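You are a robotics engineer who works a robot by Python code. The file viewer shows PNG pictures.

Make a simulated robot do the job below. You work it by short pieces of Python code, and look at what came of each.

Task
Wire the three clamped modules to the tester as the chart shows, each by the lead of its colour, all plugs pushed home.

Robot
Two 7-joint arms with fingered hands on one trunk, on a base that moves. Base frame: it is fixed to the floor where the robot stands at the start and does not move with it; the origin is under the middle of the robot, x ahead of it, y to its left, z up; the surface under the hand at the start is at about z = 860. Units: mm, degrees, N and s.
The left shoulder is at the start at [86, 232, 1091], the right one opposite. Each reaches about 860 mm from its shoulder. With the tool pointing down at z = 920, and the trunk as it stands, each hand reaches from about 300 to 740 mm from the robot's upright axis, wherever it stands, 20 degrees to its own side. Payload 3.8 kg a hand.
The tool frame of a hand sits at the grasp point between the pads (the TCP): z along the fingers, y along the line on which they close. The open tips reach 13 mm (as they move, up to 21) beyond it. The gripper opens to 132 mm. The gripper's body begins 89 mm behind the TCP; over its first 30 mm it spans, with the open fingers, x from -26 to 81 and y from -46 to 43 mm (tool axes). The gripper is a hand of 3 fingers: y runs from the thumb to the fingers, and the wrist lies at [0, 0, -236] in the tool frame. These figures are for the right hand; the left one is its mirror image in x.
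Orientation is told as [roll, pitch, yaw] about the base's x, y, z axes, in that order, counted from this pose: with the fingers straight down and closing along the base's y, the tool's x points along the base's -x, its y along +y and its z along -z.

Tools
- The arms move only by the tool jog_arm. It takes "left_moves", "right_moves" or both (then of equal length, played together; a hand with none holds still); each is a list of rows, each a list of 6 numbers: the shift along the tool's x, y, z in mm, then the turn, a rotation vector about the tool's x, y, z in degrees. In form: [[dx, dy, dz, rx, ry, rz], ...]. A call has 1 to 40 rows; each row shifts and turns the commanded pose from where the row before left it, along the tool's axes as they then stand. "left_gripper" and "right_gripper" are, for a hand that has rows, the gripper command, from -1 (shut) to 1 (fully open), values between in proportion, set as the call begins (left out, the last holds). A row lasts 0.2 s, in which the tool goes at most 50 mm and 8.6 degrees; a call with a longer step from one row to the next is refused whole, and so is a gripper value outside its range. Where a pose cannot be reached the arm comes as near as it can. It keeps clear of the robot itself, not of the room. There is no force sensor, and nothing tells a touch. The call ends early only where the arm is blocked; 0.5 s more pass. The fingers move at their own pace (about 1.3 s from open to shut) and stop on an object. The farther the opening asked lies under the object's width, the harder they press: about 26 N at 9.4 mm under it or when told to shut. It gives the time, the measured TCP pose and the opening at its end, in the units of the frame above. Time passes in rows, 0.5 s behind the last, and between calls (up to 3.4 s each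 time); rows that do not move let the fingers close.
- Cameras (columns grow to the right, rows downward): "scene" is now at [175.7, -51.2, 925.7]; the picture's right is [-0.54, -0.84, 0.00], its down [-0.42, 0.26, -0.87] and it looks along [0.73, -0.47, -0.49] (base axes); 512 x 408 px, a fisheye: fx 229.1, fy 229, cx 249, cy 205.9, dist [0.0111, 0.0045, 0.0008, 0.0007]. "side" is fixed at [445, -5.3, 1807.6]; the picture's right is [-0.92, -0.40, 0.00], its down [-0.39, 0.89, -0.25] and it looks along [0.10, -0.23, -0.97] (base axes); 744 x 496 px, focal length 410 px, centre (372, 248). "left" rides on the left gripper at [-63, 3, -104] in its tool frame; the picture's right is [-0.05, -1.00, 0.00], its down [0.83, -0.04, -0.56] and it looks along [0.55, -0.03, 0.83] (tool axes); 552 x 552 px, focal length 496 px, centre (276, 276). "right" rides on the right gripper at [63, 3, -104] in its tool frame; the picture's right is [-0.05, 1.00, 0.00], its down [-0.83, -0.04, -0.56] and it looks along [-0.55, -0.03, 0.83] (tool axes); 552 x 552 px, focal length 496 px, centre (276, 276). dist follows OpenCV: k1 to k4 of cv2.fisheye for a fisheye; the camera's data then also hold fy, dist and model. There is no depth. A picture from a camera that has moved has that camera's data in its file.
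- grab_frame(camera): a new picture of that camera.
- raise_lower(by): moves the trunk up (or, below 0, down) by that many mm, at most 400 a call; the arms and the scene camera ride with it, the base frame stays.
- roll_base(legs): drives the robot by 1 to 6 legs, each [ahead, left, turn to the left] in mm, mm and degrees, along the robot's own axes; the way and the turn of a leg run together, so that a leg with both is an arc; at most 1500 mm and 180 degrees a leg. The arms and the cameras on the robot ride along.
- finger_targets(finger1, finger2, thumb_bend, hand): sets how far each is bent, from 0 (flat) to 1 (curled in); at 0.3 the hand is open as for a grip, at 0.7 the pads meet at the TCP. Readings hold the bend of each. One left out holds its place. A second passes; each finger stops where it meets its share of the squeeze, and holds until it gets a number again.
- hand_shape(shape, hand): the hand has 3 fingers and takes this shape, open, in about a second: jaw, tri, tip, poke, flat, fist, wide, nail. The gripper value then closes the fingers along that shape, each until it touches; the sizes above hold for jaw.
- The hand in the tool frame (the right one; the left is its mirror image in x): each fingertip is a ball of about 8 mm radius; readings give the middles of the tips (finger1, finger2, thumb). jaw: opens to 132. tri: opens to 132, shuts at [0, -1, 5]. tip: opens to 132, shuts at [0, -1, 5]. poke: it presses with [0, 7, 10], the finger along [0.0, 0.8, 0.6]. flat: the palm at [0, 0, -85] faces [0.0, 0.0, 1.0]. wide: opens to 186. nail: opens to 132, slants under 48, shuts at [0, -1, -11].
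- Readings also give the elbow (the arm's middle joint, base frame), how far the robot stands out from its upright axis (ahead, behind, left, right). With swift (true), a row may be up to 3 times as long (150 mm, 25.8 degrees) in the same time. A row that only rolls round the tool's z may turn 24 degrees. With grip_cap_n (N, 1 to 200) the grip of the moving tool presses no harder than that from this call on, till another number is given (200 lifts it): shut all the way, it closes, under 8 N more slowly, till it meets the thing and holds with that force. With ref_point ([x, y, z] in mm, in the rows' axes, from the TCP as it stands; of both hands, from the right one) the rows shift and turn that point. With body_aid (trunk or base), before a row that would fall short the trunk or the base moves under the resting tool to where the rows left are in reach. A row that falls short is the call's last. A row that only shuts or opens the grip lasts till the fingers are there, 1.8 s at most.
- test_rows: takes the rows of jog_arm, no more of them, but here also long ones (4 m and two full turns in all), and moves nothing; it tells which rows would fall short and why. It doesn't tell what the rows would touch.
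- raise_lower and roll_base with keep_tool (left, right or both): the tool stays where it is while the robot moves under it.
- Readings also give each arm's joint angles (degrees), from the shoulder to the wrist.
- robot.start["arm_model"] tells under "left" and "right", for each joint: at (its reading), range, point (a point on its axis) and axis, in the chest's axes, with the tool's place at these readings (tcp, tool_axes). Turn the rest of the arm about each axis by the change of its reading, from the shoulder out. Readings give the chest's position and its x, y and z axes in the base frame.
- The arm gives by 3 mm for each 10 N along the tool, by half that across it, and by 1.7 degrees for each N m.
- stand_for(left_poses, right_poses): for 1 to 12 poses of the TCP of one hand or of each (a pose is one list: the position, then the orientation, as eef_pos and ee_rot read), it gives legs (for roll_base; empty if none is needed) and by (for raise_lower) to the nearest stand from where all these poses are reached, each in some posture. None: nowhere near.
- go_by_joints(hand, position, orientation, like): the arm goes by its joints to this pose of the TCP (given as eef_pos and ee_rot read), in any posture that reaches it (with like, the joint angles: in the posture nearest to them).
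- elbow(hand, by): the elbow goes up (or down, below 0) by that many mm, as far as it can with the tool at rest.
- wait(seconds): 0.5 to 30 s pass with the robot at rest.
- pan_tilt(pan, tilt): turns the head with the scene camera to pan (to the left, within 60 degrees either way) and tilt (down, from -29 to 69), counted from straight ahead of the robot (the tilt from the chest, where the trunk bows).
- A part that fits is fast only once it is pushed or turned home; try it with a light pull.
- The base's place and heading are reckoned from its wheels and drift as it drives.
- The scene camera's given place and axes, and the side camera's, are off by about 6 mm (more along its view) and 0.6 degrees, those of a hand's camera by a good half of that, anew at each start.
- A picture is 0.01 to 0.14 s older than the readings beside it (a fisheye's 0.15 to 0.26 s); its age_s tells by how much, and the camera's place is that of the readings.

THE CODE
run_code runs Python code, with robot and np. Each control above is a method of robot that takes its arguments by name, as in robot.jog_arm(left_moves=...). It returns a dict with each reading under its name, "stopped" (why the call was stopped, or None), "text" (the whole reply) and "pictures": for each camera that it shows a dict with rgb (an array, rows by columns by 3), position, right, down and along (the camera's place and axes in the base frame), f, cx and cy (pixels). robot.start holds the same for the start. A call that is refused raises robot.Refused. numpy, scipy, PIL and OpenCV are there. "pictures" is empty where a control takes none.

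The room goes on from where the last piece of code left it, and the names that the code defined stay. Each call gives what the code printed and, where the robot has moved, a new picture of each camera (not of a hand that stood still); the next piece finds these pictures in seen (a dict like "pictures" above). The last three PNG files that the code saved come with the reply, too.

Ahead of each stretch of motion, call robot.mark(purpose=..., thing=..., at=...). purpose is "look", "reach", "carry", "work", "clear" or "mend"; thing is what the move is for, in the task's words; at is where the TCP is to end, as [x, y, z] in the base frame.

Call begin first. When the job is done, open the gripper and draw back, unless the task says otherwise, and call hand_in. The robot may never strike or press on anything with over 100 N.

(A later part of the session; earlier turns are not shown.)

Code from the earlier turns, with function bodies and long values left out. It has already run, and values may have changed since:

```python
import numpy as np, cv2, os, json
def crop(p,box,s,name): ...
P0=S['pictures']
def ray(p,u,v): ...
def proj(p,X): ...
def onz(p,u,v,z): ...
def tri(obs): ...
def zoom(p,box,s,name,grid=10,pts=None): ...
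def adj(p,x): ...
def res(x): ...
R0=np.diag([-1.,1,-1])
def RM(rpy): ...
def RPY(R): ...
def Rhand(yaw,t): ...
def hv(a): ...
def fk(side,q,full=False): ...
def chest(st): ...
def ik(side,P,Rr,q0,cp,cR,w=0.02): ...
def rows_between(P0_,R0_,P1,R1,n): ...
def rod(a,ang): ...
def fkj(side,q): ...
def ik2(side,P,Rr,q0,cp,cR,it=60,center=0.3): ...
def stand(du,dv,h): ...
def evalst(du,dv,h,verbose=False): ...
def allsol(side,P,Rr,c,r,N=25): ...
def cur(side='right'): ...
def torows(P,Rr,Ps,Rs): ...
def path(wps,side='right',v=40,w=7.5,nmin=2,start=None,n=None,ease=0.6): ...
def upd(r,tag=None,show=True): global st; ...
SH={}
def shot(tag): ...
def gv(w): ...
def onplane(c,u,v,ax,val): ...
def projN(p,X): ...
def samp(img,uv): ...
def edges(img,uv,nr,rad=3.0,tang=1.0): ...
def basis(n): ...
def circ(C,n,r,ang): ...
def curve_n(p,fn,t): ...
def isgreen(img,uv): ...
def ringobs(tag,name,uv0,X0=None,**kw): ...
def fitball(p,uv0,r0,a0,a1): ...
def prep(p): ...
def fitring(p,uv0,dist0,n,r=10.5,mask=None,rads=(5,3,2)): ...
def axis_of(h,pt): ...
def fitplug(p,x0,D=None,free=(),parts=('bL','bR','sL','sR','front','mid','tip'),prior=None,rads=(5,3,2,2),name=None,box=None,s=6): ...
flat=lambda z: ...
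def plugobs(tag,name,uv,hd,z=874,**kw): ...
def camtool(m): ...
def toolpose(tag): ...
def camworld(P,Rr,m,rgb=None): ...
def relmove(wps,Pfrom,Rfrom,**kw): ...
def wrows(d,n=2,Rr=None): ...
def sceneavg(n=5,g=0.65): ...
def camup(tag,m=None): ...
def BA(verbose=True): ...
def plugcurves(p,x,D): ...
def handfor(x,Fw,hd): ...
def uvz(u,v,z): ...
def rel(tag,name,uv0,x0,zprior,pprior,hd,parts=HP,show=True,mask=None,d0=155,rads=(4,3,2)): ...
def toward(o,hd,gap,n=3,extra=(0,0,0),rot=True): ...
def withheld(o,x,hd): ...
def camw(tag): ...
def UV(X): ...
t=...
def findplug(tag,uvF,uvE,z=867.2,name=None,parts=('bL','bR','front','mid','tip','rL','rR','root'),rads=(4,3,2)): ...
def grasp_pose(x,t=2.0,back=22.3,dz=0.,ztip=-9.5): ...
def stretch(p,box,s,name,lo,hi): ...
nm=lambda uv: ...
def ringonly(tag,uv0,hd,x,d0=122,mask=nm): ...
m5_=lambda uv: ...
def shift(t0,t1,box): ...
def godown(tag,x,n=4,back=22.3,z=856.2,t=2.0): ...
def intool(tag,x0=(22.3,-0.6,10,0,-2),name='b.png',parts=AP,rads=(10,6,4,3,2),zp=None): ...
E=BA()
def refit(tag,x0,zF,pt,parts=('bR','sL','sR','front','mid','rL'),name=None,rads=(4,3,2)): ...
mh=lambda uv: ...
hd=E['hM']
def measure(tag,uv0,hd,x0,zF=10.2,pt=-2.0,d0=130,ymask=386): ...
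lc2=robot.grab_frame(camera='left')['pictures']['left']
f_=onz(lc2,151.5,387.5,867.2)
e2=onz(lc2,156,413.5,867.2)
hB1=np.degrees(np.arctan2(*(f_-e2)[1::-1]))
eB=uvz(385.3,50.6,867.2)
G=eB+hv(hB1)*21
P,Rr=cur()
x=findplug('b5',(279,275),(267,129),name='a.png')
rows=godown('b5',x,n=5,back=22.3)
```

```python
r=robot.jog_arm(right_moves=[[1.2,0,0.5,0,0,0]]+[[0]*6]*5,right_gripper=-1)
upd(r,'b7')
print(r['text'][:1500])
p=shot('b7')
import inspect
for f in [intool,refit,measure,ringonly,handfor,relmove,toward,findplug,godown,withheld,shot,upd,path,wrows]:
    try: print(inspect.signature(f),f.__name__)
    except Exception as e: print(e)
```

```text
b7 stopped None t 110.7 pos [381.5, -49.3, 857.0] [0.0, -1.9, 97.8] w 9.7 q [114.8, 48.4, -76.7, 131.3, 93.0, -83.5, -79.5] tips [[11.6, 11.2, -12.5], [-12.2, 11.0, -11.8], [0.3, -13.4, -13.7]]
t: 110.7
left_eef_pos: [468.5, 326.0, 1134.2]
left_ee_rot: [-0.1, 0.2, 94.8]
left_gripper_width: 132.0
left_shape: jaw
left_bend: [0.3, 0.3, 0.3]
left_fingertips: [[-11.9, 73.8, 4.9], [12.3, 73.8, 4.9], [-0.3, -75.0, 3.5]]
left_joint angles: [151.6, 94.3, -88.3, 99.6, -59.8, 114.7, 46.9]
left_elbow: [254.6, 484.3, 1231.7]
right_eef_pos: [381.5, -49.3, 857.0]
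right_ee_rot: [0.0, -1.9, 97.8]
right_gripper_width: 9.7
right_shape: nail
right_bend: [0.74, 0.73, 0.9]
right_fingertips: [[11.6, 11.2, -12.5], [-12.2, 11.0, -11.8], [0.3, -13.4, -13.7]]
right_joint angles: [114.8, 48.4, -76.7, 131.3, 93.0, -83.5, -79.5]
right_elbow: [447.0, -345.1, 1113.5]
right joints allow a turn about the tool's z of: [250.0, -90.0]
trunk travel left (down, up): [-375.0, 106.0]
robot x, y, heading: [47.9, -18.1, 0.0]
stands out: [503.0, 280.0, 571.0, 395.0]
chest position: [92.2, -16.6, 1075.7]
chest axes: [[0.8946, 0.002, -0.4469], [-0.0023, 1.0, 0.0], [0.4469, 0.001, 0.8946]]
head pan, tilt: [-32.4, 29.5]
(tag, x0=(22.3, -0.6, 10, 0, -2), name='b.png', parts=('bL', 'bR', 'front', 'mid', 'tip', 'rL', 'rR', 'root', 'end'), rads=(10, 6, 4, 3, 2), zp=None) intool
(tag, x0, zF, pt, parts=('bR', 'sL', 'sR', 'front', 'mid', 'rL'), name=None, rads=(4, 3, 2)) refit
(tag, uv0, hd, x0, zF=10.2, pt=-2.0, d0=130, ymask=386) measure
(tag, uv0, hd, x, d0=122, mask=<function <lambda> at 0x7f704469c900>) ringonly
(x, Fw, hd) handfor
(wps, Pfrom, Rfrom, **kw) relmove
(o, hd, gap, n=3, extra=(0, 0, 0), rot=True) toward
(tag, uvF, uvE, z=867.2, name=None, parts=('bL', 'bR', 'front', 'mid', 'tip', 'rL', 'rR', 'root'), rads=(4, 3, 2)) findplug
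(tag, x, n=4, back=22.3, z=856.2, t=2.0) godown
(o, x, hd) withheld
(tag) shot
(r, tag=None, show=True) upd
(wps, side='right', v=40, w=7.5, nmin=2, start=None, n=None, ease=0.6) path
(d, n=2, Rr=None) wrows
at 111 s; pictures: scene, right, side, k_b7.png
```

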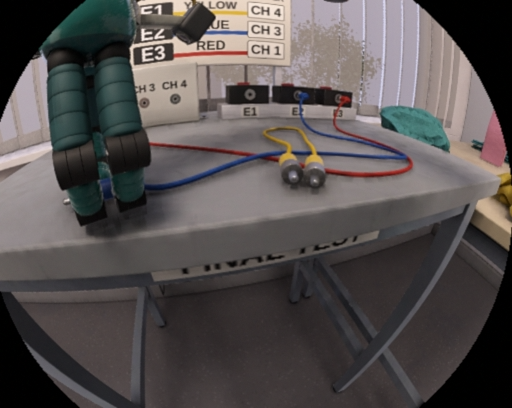

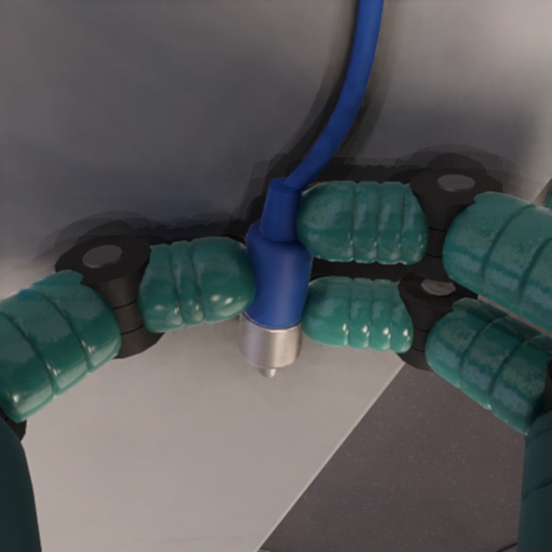

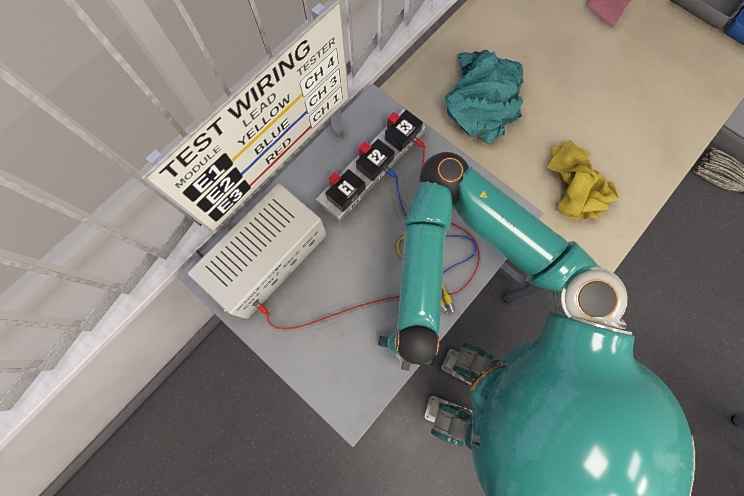

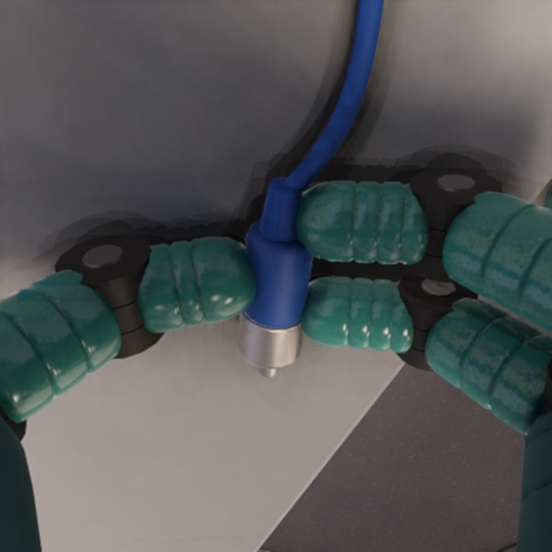

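```python
x=intool('b7',x0=(22.5,-2,10,-4,-2))
print(x)
print(SH.keys())
print(E.keys(), E['so'])
```

```text
b7 in tool [22.68 -3.41 10.54 -7.68 -3.39] rms 0.76 tcp z 856.1
[22.68 -3.41 10.54 -7.68 -3.39]
dict_keys(['h1', 'h2', 'h2b', 's0', 'h3', 'h4', 'g1', 'h5', 'g2', 'l1', 'c1', 'c2', 'i1', 'm1', 'm1n', 'm2', 'm3', 'm4', 'm5', 'm6', 'm7', 'g3', 'c3', 'c4', 'i2', 'i3', 'i4', 'i5', 'i6', 'seat1', 'r1', 'r2', 'g4', 'c5', 'c6', 'j1', 'j2', 'j3', 'seat2', 'b1', 'b2', 'b3', 'b4', 'g5', 'c7', 'c8', 'k1', 'k2', 'k3', 'k4', 'k5', 'seat3', 'b5', 'b6', 'b7'])
dict_keys(['m', 'scale', 'zp', 'so', 'pl', 'po', 'hT', 'hM']) {'CH1': array([722.76,  -7.68, 910.83]), 'CH2': array([704.69, -64.84, 910.83]), 'CH3': array([ 686.63, -122.  ,  910.83]), 'CH4': array([ 668.57, -179.16,  910.83]), 'E1': array([ 624.43, -317.23,  910.83]), 'E2': array([ 592.55, -417.21,  910.83]), 'E3': array([ 560.68, -517.18,  910.83])}
at 111 s; pictures: b.png
```

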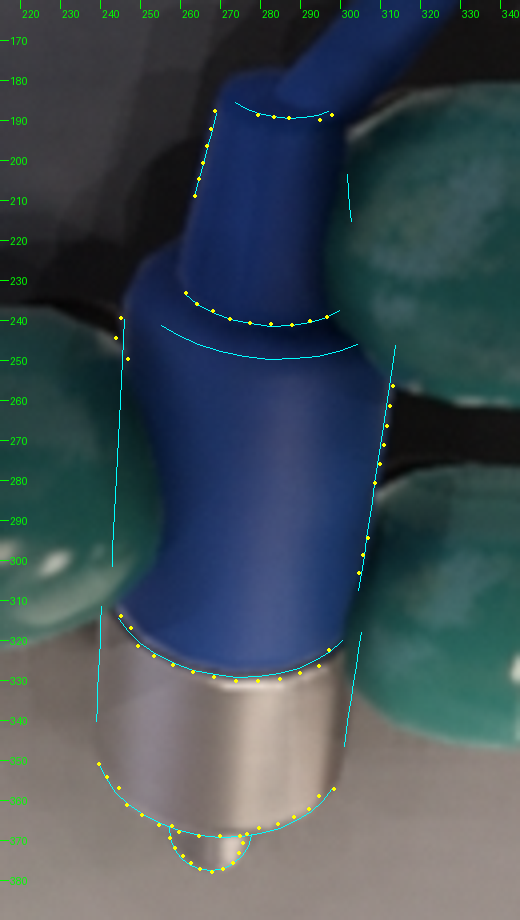

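```python
held=np.array(x); held[4]=-2.5
hd=E['hT']
pre=handfor(held,E['so']['CH3']+np.array([0,0,0.5])-hv(hd)*(10+13),hd)
print(pre[0],RPY(pre[1]),UV(pre[0]))
P0,R0=toolpose('b7')
print(P0,RPY(R0),UV(P0))
wps=[(P0+np.array([0,0,15.]),R0),(uvz(440,78,893),Rhand(62,2)),(uvz(540,88,901),Rhand(15,2)),(uvz(605,UV(pre[0])[1],pre[0][2]),pre[1]),pre]
rows=relmove(wps,P0,R0,v=30,w=7)
print(len(rows)); print(np.round(rows,1))
t=robot.test_rows(right_moves=rows); print(t['text'][:600])
```

```text
Traceback (most recent call last):
  File "code86", line 4, in <module>
    print(pre[0],RPY(pre[1]),UV(pre[0]))
                 ~~~^^^^^^^^
  File "code5", line 6, in RPY
    def RPY(R): return Rot.from_matrix(R@R0.T).as_euler('xyz',degrees=True)
                                       ~^~~~~
ValueError: matmul: Input operand 0 does not have enough dimensions (has 0, gufunc core with signature (n?,k),(k,m?)->(n?,m?) requires 1)
at 111 s; pictures: none, as the robot has not moved
```

```python
print(pre)
print(R0)
import dis
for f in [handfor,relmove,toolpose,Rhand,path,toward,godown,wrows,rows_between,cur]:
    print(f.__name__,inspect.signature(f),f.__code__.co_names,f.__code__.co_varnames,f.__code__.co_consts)
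print(toolpose('b7'))
```

```text
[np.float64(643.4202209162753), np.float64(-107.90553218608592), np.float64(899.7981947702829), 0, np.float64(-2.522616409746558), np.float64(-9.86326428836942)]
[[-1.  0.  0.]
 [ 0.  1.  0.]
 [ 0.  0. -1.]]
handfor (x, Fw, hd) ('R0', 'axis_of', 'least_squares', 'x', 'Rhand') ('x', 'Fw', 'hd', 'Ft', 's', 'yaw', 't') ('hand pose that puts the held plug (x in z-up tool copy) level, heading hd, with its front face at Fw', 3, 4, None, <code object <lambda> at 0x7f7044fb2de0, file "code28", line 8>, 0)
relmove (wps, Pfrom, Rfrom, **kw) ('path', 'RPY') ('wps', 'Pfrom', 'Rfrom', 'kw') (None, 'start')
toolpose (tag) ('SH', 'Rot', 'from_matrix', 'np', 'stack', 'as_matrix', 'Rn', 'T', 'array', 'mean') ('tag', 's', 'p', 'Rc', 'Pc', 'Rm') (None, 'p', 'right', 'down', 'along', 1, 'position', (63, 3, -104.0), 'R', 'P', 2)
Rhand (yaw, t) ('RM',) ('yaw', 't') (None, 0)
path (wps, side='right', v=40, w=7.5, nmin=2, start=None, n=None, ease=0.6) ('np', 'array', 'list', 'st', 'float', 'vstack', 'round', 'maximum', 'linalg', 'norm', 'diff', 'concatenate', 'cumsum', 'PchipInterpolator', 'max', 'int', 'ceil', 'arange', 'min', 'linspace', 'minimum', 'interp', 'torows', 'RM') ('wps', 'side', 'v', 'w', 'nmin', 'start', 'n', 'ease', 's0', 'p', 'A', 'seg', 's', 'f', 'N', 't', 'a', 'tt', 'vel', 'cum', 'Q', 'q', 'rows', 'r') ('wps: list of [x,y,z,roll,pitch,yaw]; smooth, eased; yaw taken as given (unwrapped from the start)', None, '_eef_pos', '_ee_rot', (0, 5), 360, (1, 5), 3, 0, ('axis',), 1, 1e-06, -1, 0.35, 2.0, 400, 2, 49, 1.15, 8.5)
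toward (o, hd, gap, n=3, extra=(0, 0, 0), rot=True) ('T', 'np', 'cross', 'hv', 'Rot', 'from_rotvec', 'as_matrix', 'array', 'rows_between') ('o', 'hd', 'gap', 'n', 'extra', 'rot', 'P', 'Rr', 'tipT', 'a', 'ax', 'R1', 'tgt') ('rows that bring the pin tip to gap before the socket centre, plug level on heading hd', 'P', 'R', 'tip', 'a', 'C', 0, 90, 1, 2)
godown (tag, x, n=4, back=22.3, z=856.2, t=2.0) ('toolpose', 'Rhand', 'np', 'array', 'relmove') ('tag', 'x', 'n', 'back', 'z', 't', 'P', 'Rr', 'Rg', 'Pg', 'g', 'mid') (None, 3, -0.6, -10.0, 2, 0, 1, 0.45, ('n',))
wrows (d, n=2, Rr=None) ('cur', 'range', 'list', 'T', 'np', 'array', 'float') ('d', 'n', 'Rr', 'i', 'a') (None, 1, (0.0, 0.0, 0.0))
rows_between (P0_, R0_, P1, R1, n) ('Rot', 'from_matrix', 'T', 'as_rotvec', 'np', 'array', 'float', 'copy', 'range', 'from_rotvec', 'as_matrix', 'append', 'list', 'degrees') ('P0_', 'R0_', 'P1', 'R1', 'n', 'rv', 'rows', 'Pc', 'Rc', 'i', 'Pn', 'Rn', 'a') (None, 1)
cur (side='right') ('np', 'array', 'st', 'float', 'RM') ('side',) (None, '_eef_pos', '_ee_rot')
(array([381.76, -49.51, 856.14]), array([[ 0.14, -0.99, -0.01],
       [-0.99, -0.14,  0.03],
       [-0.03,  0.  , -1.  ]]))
at 111 s; pictures: none, as the robot has not moved
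```

```python
Pa,Ra=toolpose('b7')
ra=RPY(Ra)
print(Pa,ra,UV(Pa),UV(np.array(pre[:3])))
vpre=UV(np.array(pre[:3]))[1]
wps=[list(Pa+np.array([0,0,15.]))+list(ra),
     list(uvz(440,76,892))+[0,-2,62],
     list(uvz(535,88,901))+[0,-2.3,14],
     list(uvz(605,vpre,pre[2]))+list(pre[3:]),
     list(pre)]
rows=relmove(wps,Pa,Ra,v=30,w=7)
print(len(rows)); print(np.round(rows,1))
t=robot.test_rows(right_moves=rows); print(t['text'][:600])
```

```text
[381.76 -49.51 856.14] [ 0.12 -1.92 97.93] [378.74  68.9  856.14] [645.77  92.82 899.8 ]
20
[[ -0.5   0.  -15.    0.   -0.    0. ]
 [  0.6  -2.4  -6.2   0.1  -0.    1.6]
 [  2.4  -8.   -5.4   0.2  -0.    5. ]
 [  2.6 -12.1  -3.7   0.3  -0.    7.4]
 [  1.2 -14.3  -2.6   0.3  -0.    8.4]
 [ -0.9 -14.4  -1.9   0.3  -0.    8.3]
 [ -2.6 -12.3  -1.7   0.2  -0.    7. ]
 [ -3.9 -11.1  -1.7   0.2  -0.    6.4]
 [ -5.2 -10.6  -1.5   0.2  -0.    6.4]
 [ -6.5 -10.1  -1.3   0.2  -0.    6.4]
 [ -7.8  -9.6  -1.    0.2  -0.    6.4]
 [ -9.2  -9.2  -0.7   0.2  -0.    6.4]
 [-10.8  -8.7  -0.3   0.2  -0.    6.4]
 [-12.4  -8.1   0.2   0.3  -0.    6.4]
 [-14.2  -7.4   0.7   0.3  -0.1   7.3]
 [-16.4  -6.4   1.1   0.4  -0.1   8.4]
 [-19.   -4.6   1.3   0.3  -0.1   6.9]
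 [-21.7  -3.    1.1   0.1  -0.    2.6]
 [-22.4  -3.    1.    0.    0.    0. ]
 [-16.1  -2.4   0.7   0.    0.    0. ]]
every row is in reach
right fingertips at the last pose, as now bent (base frame): [[631.0, -95.0, 912.0], [655.0, -99.0, 913.0], [639.0, -120.0, 914.0]]
at 111 s; pictures: scene, side
```

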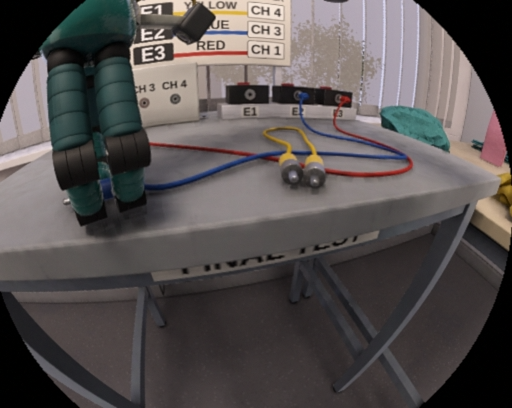

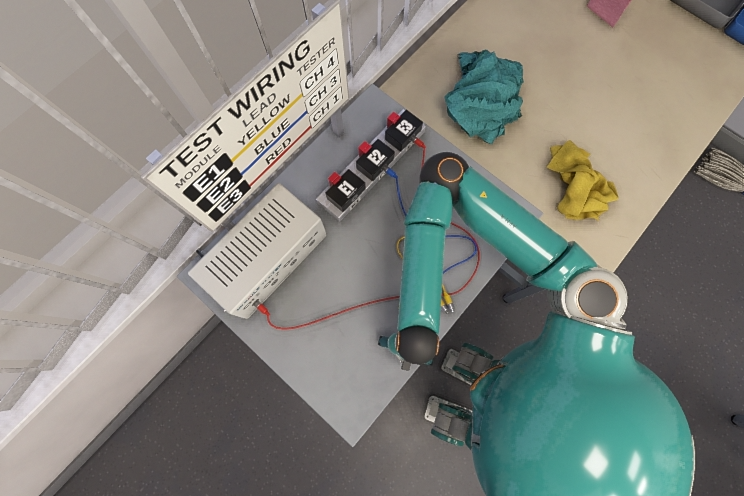

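```python
robot.mark(purpose='carry',thing='blue lead, second plug, to CH3',at=[float(v) for v in pre[:3]])
r=robot.jog_arm(right_moves=rows)
upd(r,'c9')
p=shot('c9')
```

```text
c9 stopped None t 115.2 pos [642.1, -107.2, 900.5] [0.1, -2.8, -9.7] w 7.8 q [120.9, 48.7, -81.3, 79.8, 98.0, -87.7, -22.7] tips [[12.2, 10.9, -11.2], [-12.0, 10.5, -10.4], [-0.6, -13.8, -12.4]]
at 115 s; pictures: scene, right, side, k_c9.png
```

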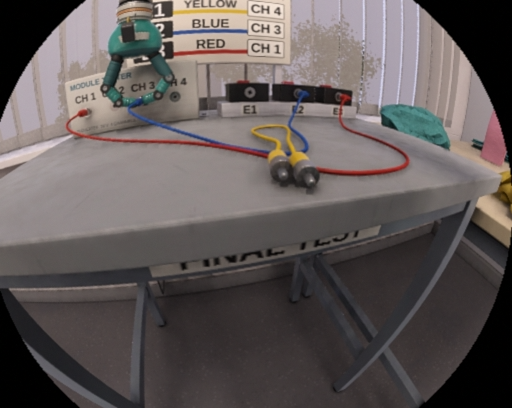

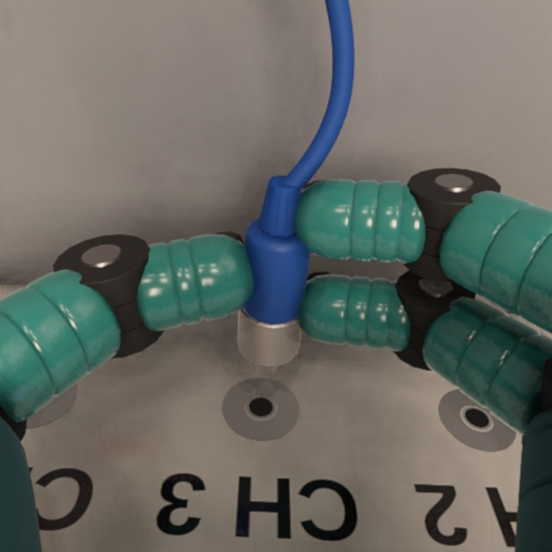

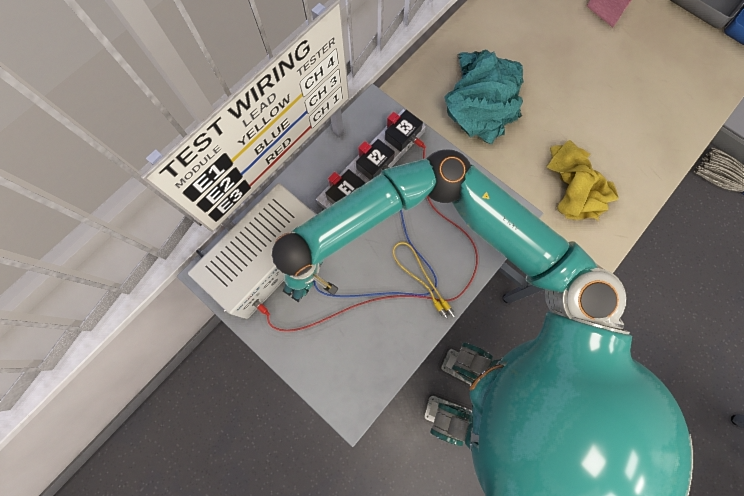

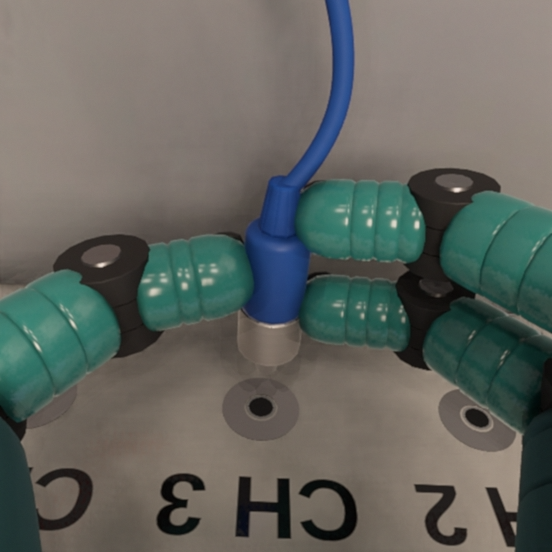

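```python
held,o=measure('c9',(261,409),hd,held)
print(held); print({k:np.round(v,2) for k,v in o.items() if k not in('R',)})
```

```text
c9 held [22.2  -3.76 10.2  -7.94 -2.  ] rms 0.64
ring [ 686.86 -121.11  911.65] [691.16  93.45 911.65] px [260.95 407.54] rms 0.18 58
 socket-tip (along,left,up) [14.36 -0.19 -0.49] plug heading -17.5 pitch 0.8
[22.2  -3.76 10.2  -7.94 -2.  ]
{'C': array([ 686.86, -121.11,  911.65]), 'P': array([ 642.94, -106.26,  900.73]), 'e': array([[299.49, 409.49],
       [299.2 , 412.21],
       [299.01, 414.93],
       [298.3 , 417.57],
       [297.53, 420.24],
       [296.34, 422.8 ],
       [294.94, 425.33],
       [293.13, 427.64],
       [291.04, 429.81],
       [288.9 , 432.05],
       [286.54, 434.21],
       [283.75, 435.91],
       [280.79, 437.47],
       [277.63, 438.79],
       [274.29, 439.73],
       [270.79, 440.22],
       [267.3 , 440.86],
       [263.71, 441.02],
       [260.1 , 441.05],
       [256.48, 440.85],
       [252.91, 440.26],
       [249.42, 439.34],
       [246.03, 438.22],
       [242.75, 436.92],
       [239.66, 435.31],
       [236.73, 433.56],
       [234.04, 431.54],
       [231.62, 429.33],
       [229.42, 427.  ],
       [227.58, 424.47],
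       [225.91, 421.93],
       [224.66, 419.24],
       [223.45, 416.6 ],
       [222.68, 413.86],
       [222.17, 411.09],
       [222.23, 408.33],
       [222.17, 405.59],
       [222.72, 402.92],
       [223.38, 400.28],
       [224.21, 397.67],
       [225.43, 395.2 ],
       [226.97, 392.88],
       [228.65, 390.62],
       [230.6 , 388.52],
       [232.79, 386.64],
       [235.03, 384.72],
       [237.59, 383.18],
       [240.29, 381.81],
       [243.14, 380.69],
       [287.85, 387.44],
       [290.03, 389.51],
       [291.91, 391.79],
       [293.94, 393.89],
       [295.41, 396.37],
       [296.68, 398.9 ],
       [297.7 , 401.49],
       [298.62, 404.09],
       [299.14, 406.78]]), 'a': array([ 0.95, -0.3 ,  0.01]), 'F': array([ 663.68, -113.59,  912.  ]), 'tip': array([ 673.22, -116.6 ,  912.14]), 'x': array([22.2 , -3.76, 10.2 , -7.94, -2.  ])}
at 115 s; pictures: b.png, a.png
```

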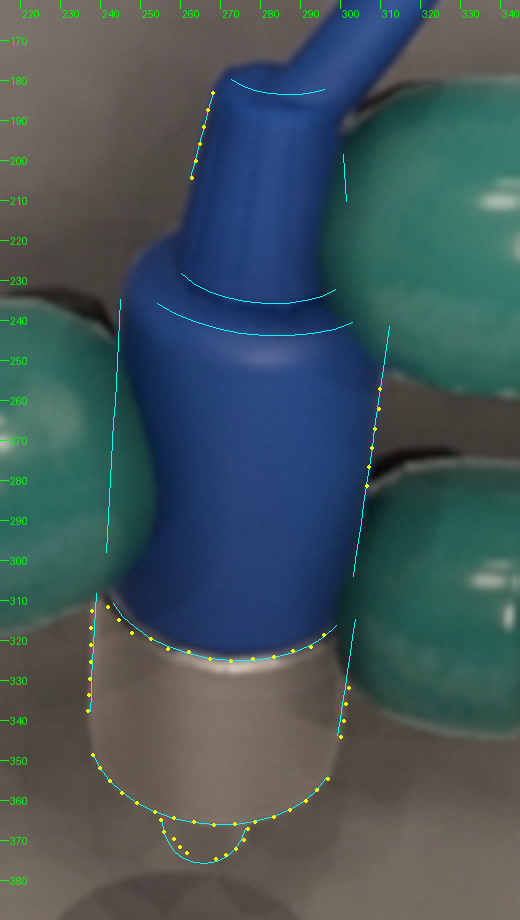

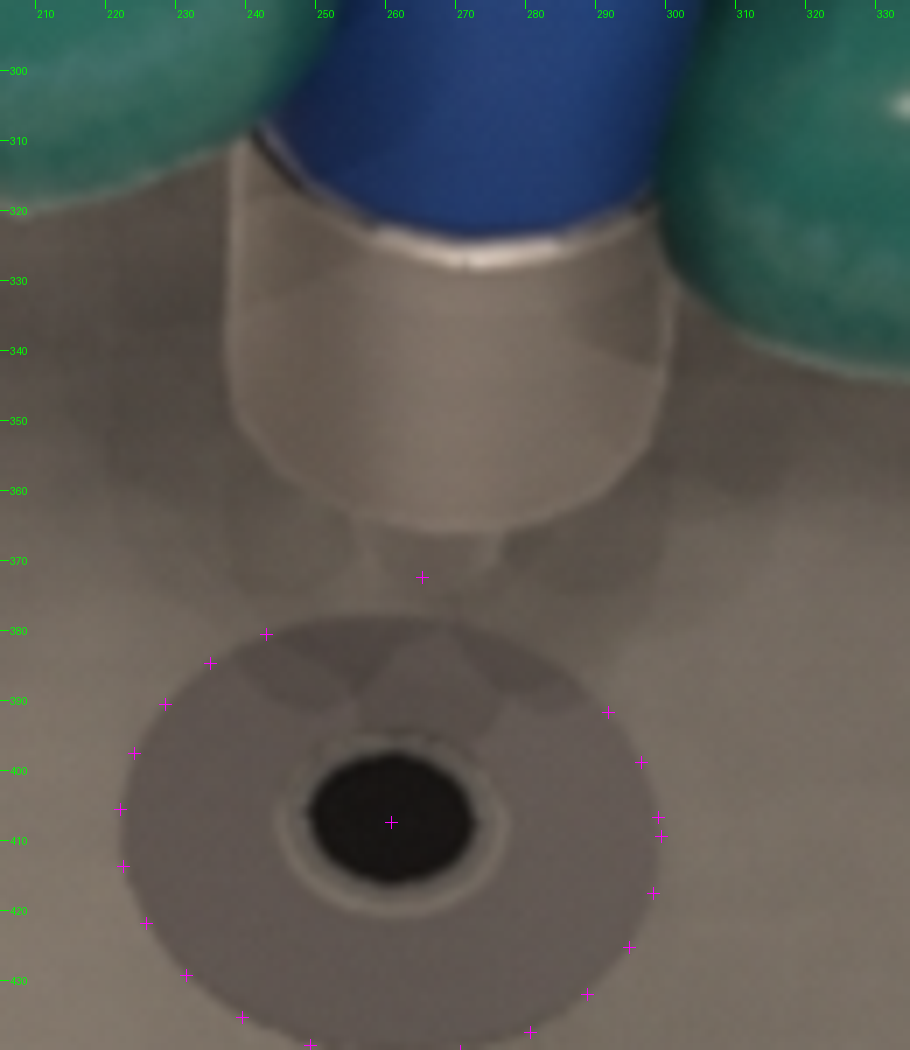

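```python
rows=toward(o,hd,2.5,extra=(0,0,-0.4))
print(np.round(rows,2))
r=robot.jog_arm(right_moves=rows)
upd(r,'n1')
p=shot('n1')
o=ringonly('n1',(265,386),hd,held)
```

```text
[[-3.85 -0.6   0.34 -0.04  0.26  0.02]
 [-3.85 -0.6   0.32 -0.04  0.26  0.02]
 [-3.85 -0.6   0.31 -0.04  0.26  0.02]]
n1 stopped None t 116.0 pos [652.8, -110.3, 900.6] [0.4, -2.0, -9.7] w 7.8 q [120.5, 47.8, -81.0, 76.2, 98.4, -88.2, -25.5] tips [[12.2, 10.9, -11.2], [-12.0, 10.5, -10.4], [-0.6, -13.8, -12.4]]
ring [ 686.02 -120.63  911.9 ] [690.22  93.65 911.9 ] px [266.02 381.94] rms 0.39 47
 socket-tip (along,left,up) [2.4  0.34 0.95] plug heading -17.5 pitch -0.0
at 116 s; pictures: scene, right, side, k_n1.png, a.png
```

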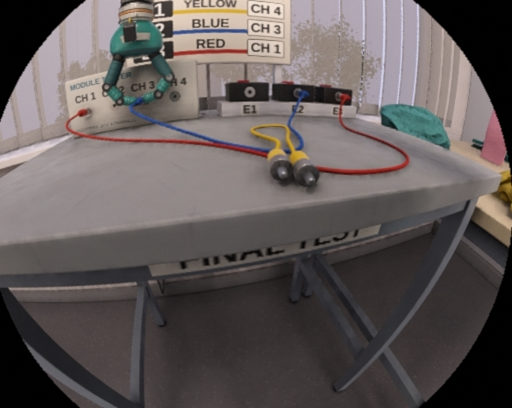

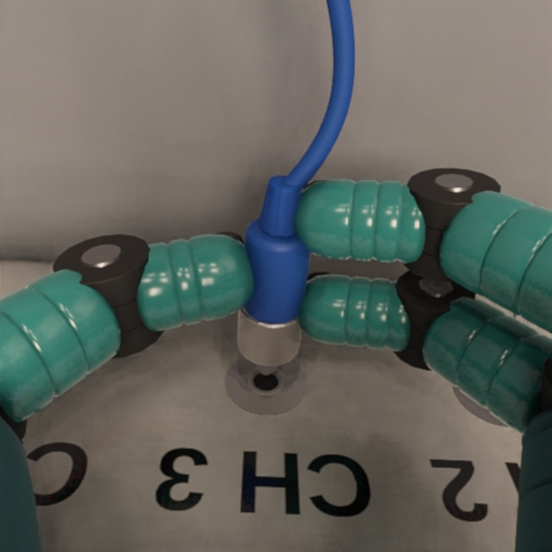

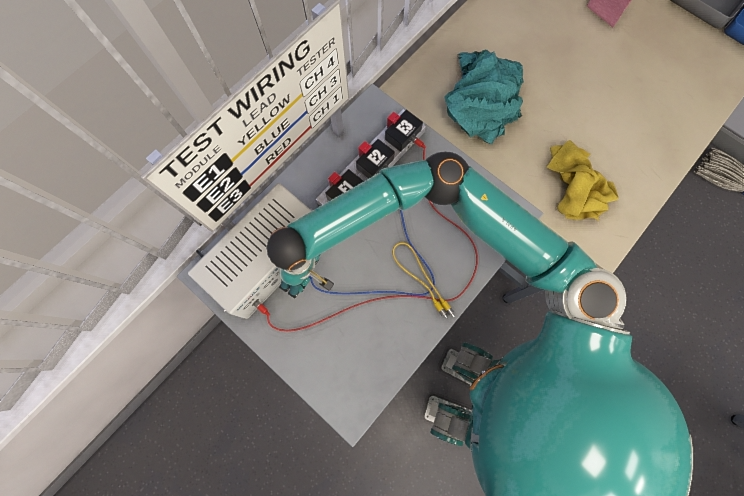

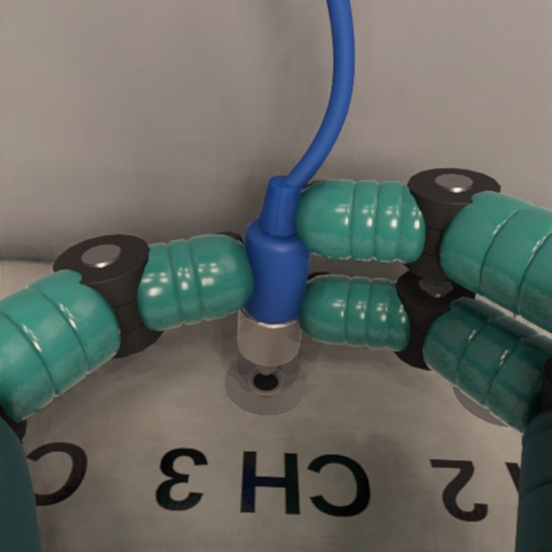

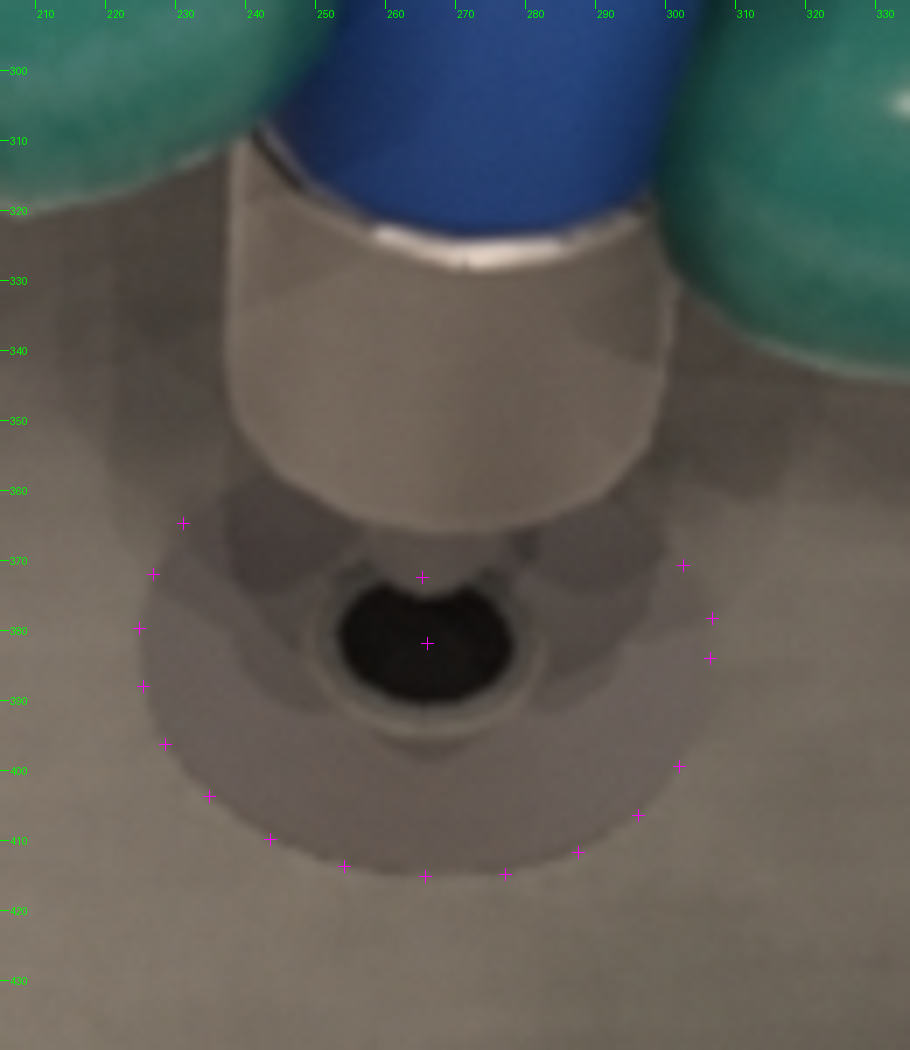

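```python
robot.mark(purpose='work',thing='push blue plug home into CH3',at=[float(v) for v in cur()[0]+hv(hd)*14])
r=robot.jog_arm(right_moves=wrows(hv(hd)*6.0+hv(hd+90)*0.2+np.array([0,0,0.2]),3))
upd(r,'n2')
p=shot('n2')
zoom(p,(205,290,335,440),7,'a.png')
```

```text
n2 stopped None t 116.9 pos [658.9, -112.1, 899.9] [0.4, -2.0, -9.7] w 7.7 q [120.4, 47.3, -80.9, 74.4, 98.3, -88.3, -26.8] tips [[12.2, 10.9, -11.2], [-12.0, 10.5, -10.4], [-0.6, -13.8, -12.4]]
at 117 s; pictures: scene, right, side, k_n2.png, a.png
```

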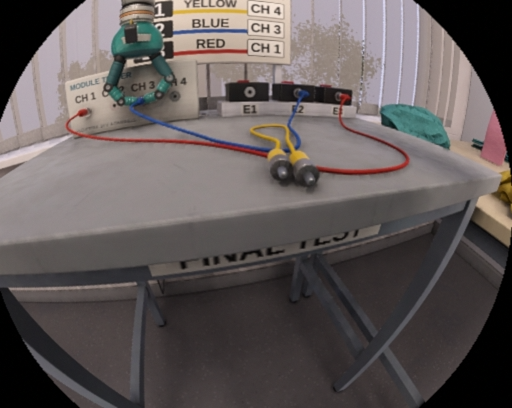

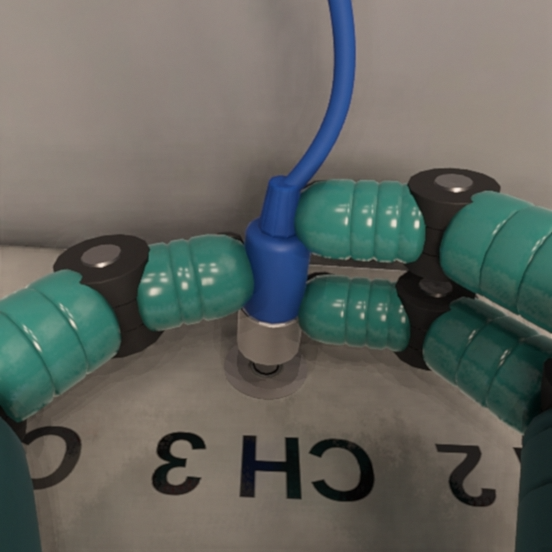

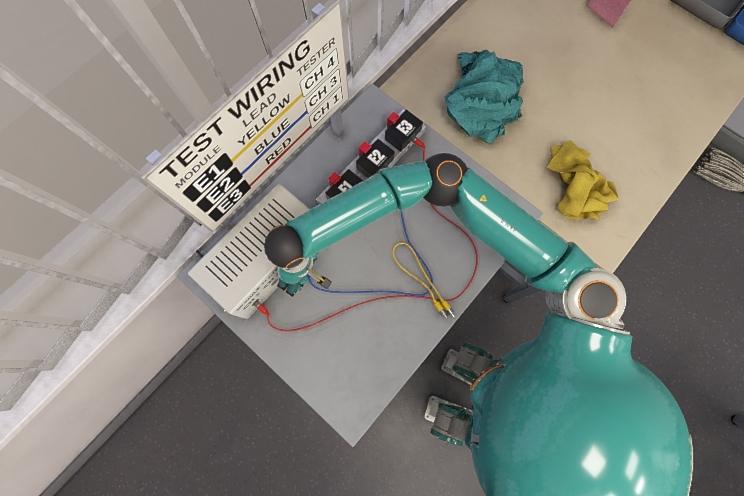

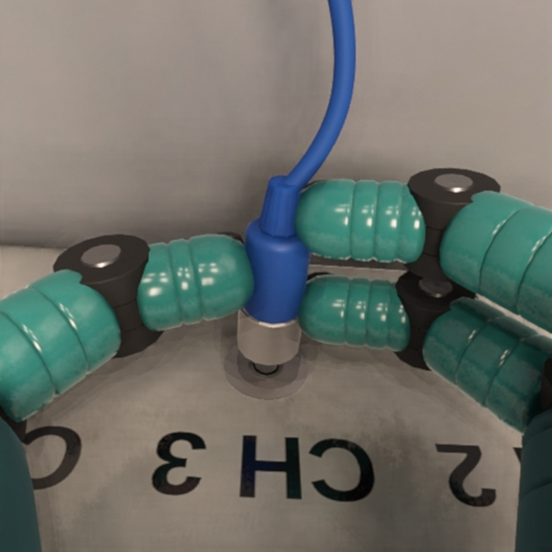

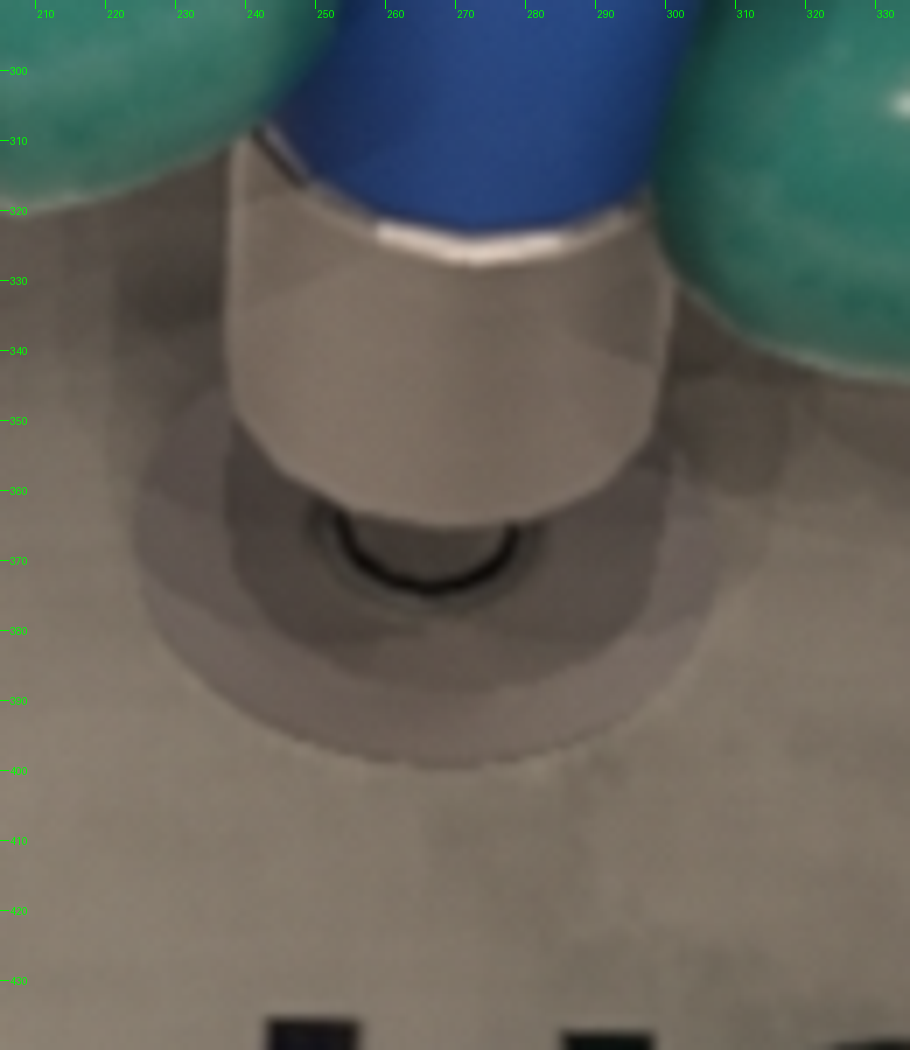

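```python
r=robot.jog_arm(right_moves=wrows(hv(hd)*14.0,7))
upd(r,'n3')
p=shot('n3')
zoom(p,(205,270,335,420),7,'a.png')
print((toolpose('n3')[0]-toolpose('n2')[0])@hv(hd))
```

```text
n3 stopped None t 118.7 pos [667.5, -115.8, 900.2] [0.2, -2.0, -9.6] w 7.3 q [120.2, 46.1, -80.8, 71.0, 98.2, -88.8, -29.3] tips [[12.2, 10.1, -11.5], [-11.5, 9.4, -11.4], [0.1, -12.9, -13.3]]
9.775270142889525
at 119 s; pictures: scene, right, side, k_n3.png, a.png
```

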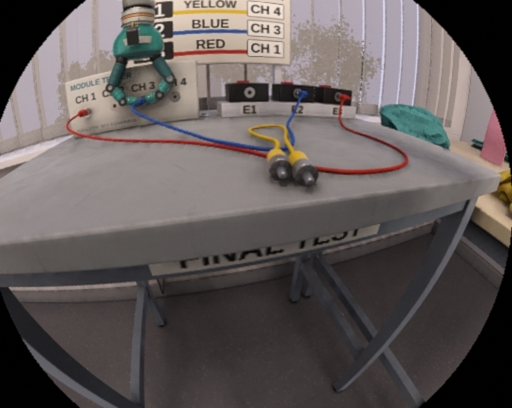

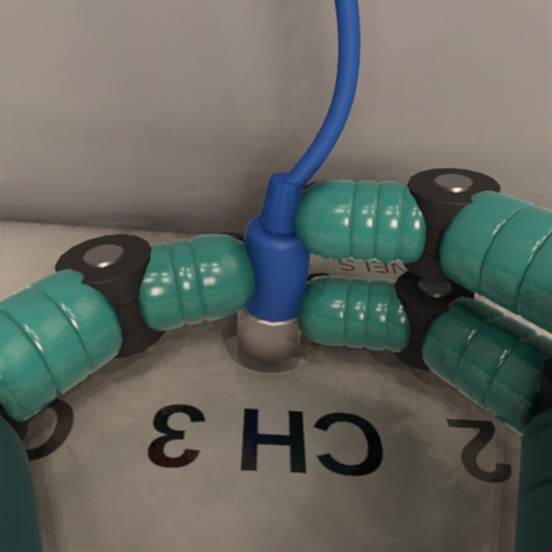

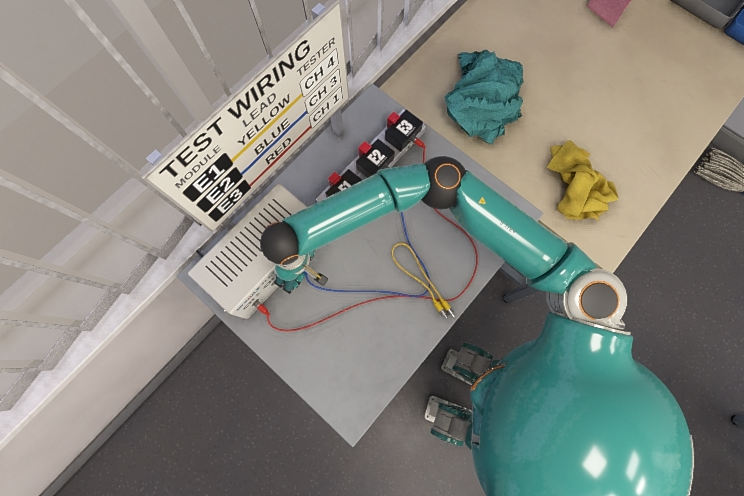

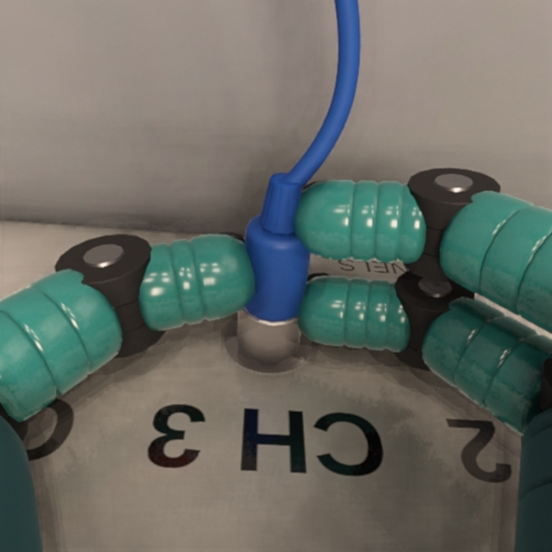

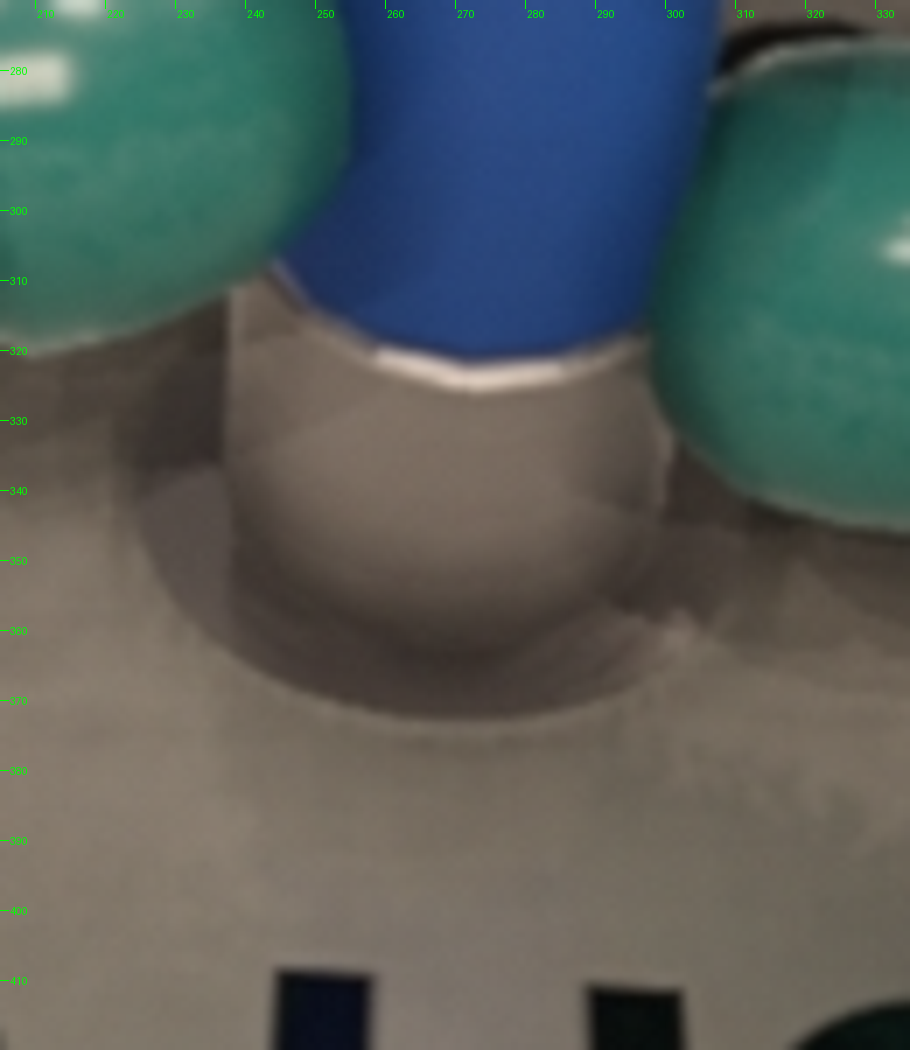

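```python
r=robot.jog_arm(right_moves=wrows(hv(hd)*1.8,1))
upd(r,'n4')
p=shot('n4')
zoom(p,(205,270,335,420),7,'a.png')
print((toolpose('n4')[0]-toolpose('n2')[0])@hv(hd))
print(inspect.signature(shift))
print('label',shift('n3','n4',(150,400,390,480)),'plug',shift('n3','n4',(252,300,295,335)))
```

```text
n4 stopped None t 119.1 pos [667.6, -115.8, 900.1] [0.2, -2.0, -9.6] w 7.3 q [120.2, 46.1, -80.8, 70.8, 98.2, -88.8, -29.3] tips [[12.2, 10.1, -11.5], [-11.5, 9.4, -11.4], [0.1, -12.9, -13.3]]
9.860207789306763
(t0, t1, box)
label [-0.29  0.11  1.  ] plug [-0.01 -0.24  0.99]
at 119 s; pictures: scene, side, k_n4.png, a.png
```

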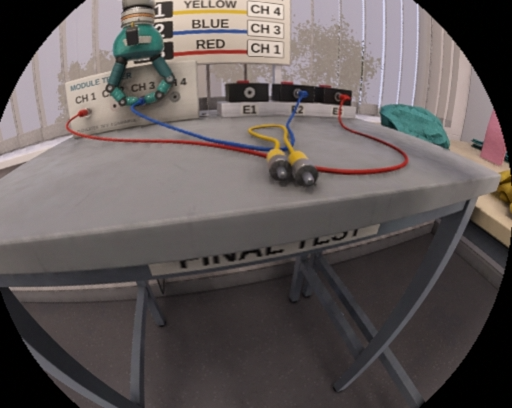

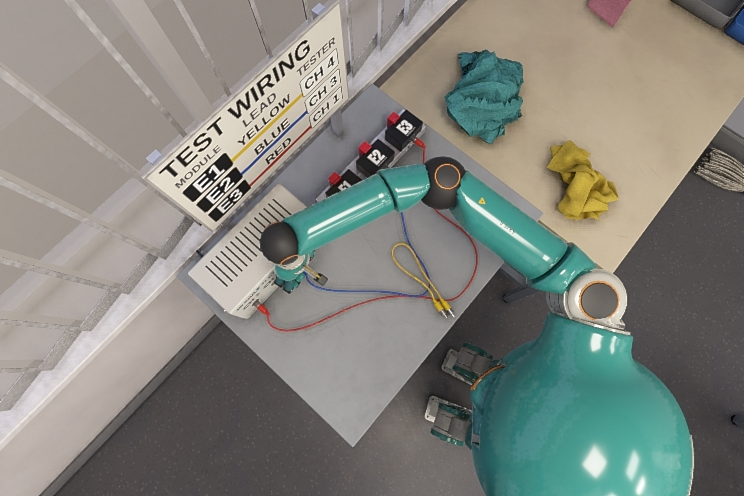

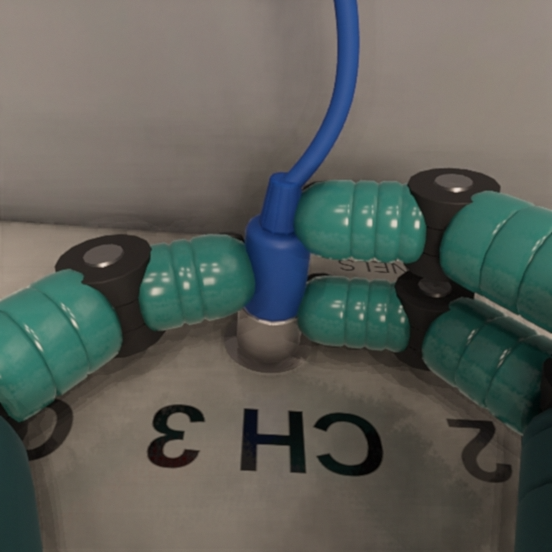

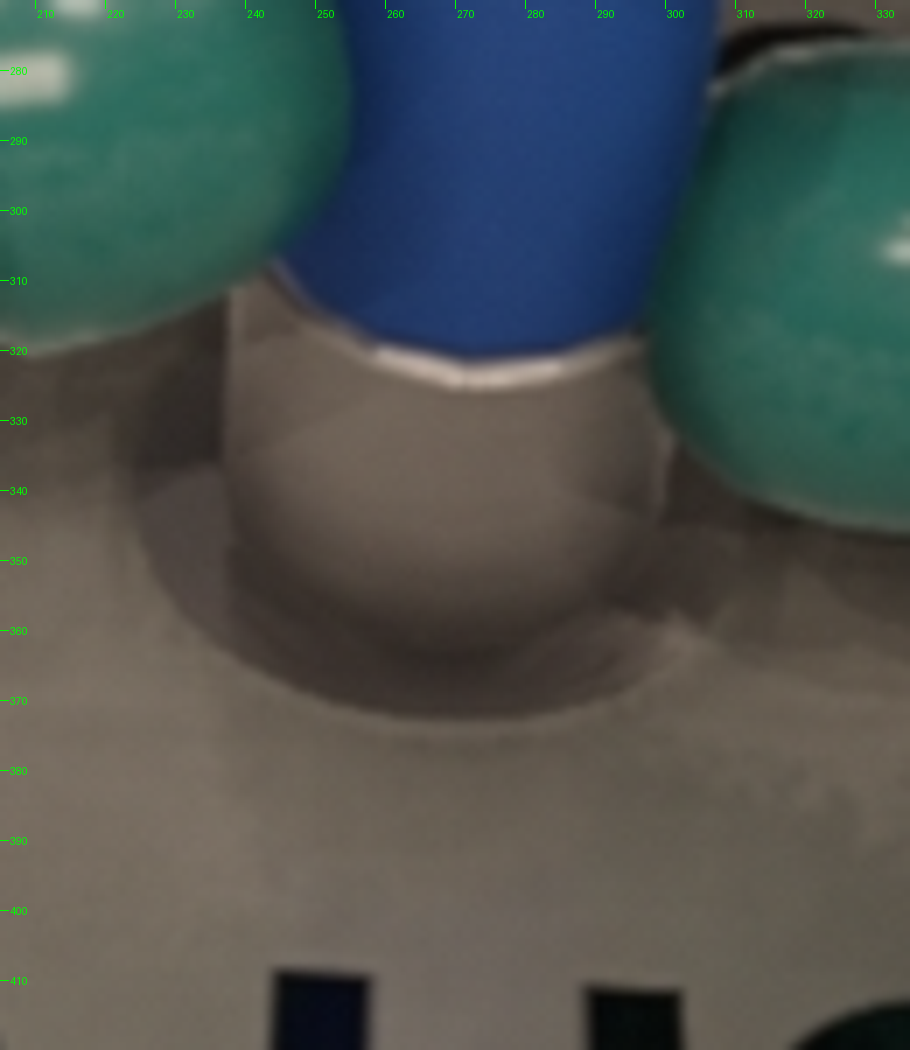

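```python
r=robot.jog_arm(right_moves=wrows(-hv(hd)*7.8,3))
upd(r,'seat4')
p=shot('seat4')
zoom(p,(205,270,335,420),7,'a.png')
print((toolpose('seat4')[0]-toolpose('n2')[0])@hv(hd))
print('label',shift('n4','seat4',(150,400,390,480)),'plug',shift('n4','seat4',(252,300,295,335)))
```

```text
seat4 stopped None t 119.9 pos [667.0, -115.8, 900.1] [0.2, -2.2, -9.9] w 7.4 q [120.1, 46.4, -80.6, 71.8, 97.9, -88.7, -28.4] tips [[12.2, 10.1, -11.5], [-11.5, 9.4, -11.4], [0.1, -12.9, -13.3]]
8.9568871531352
label [1.05 2.22 0.99] plug [0.23 2.13 0.99]
at 120 s; pictures: scene, side, k_seat4.png, a.png
```

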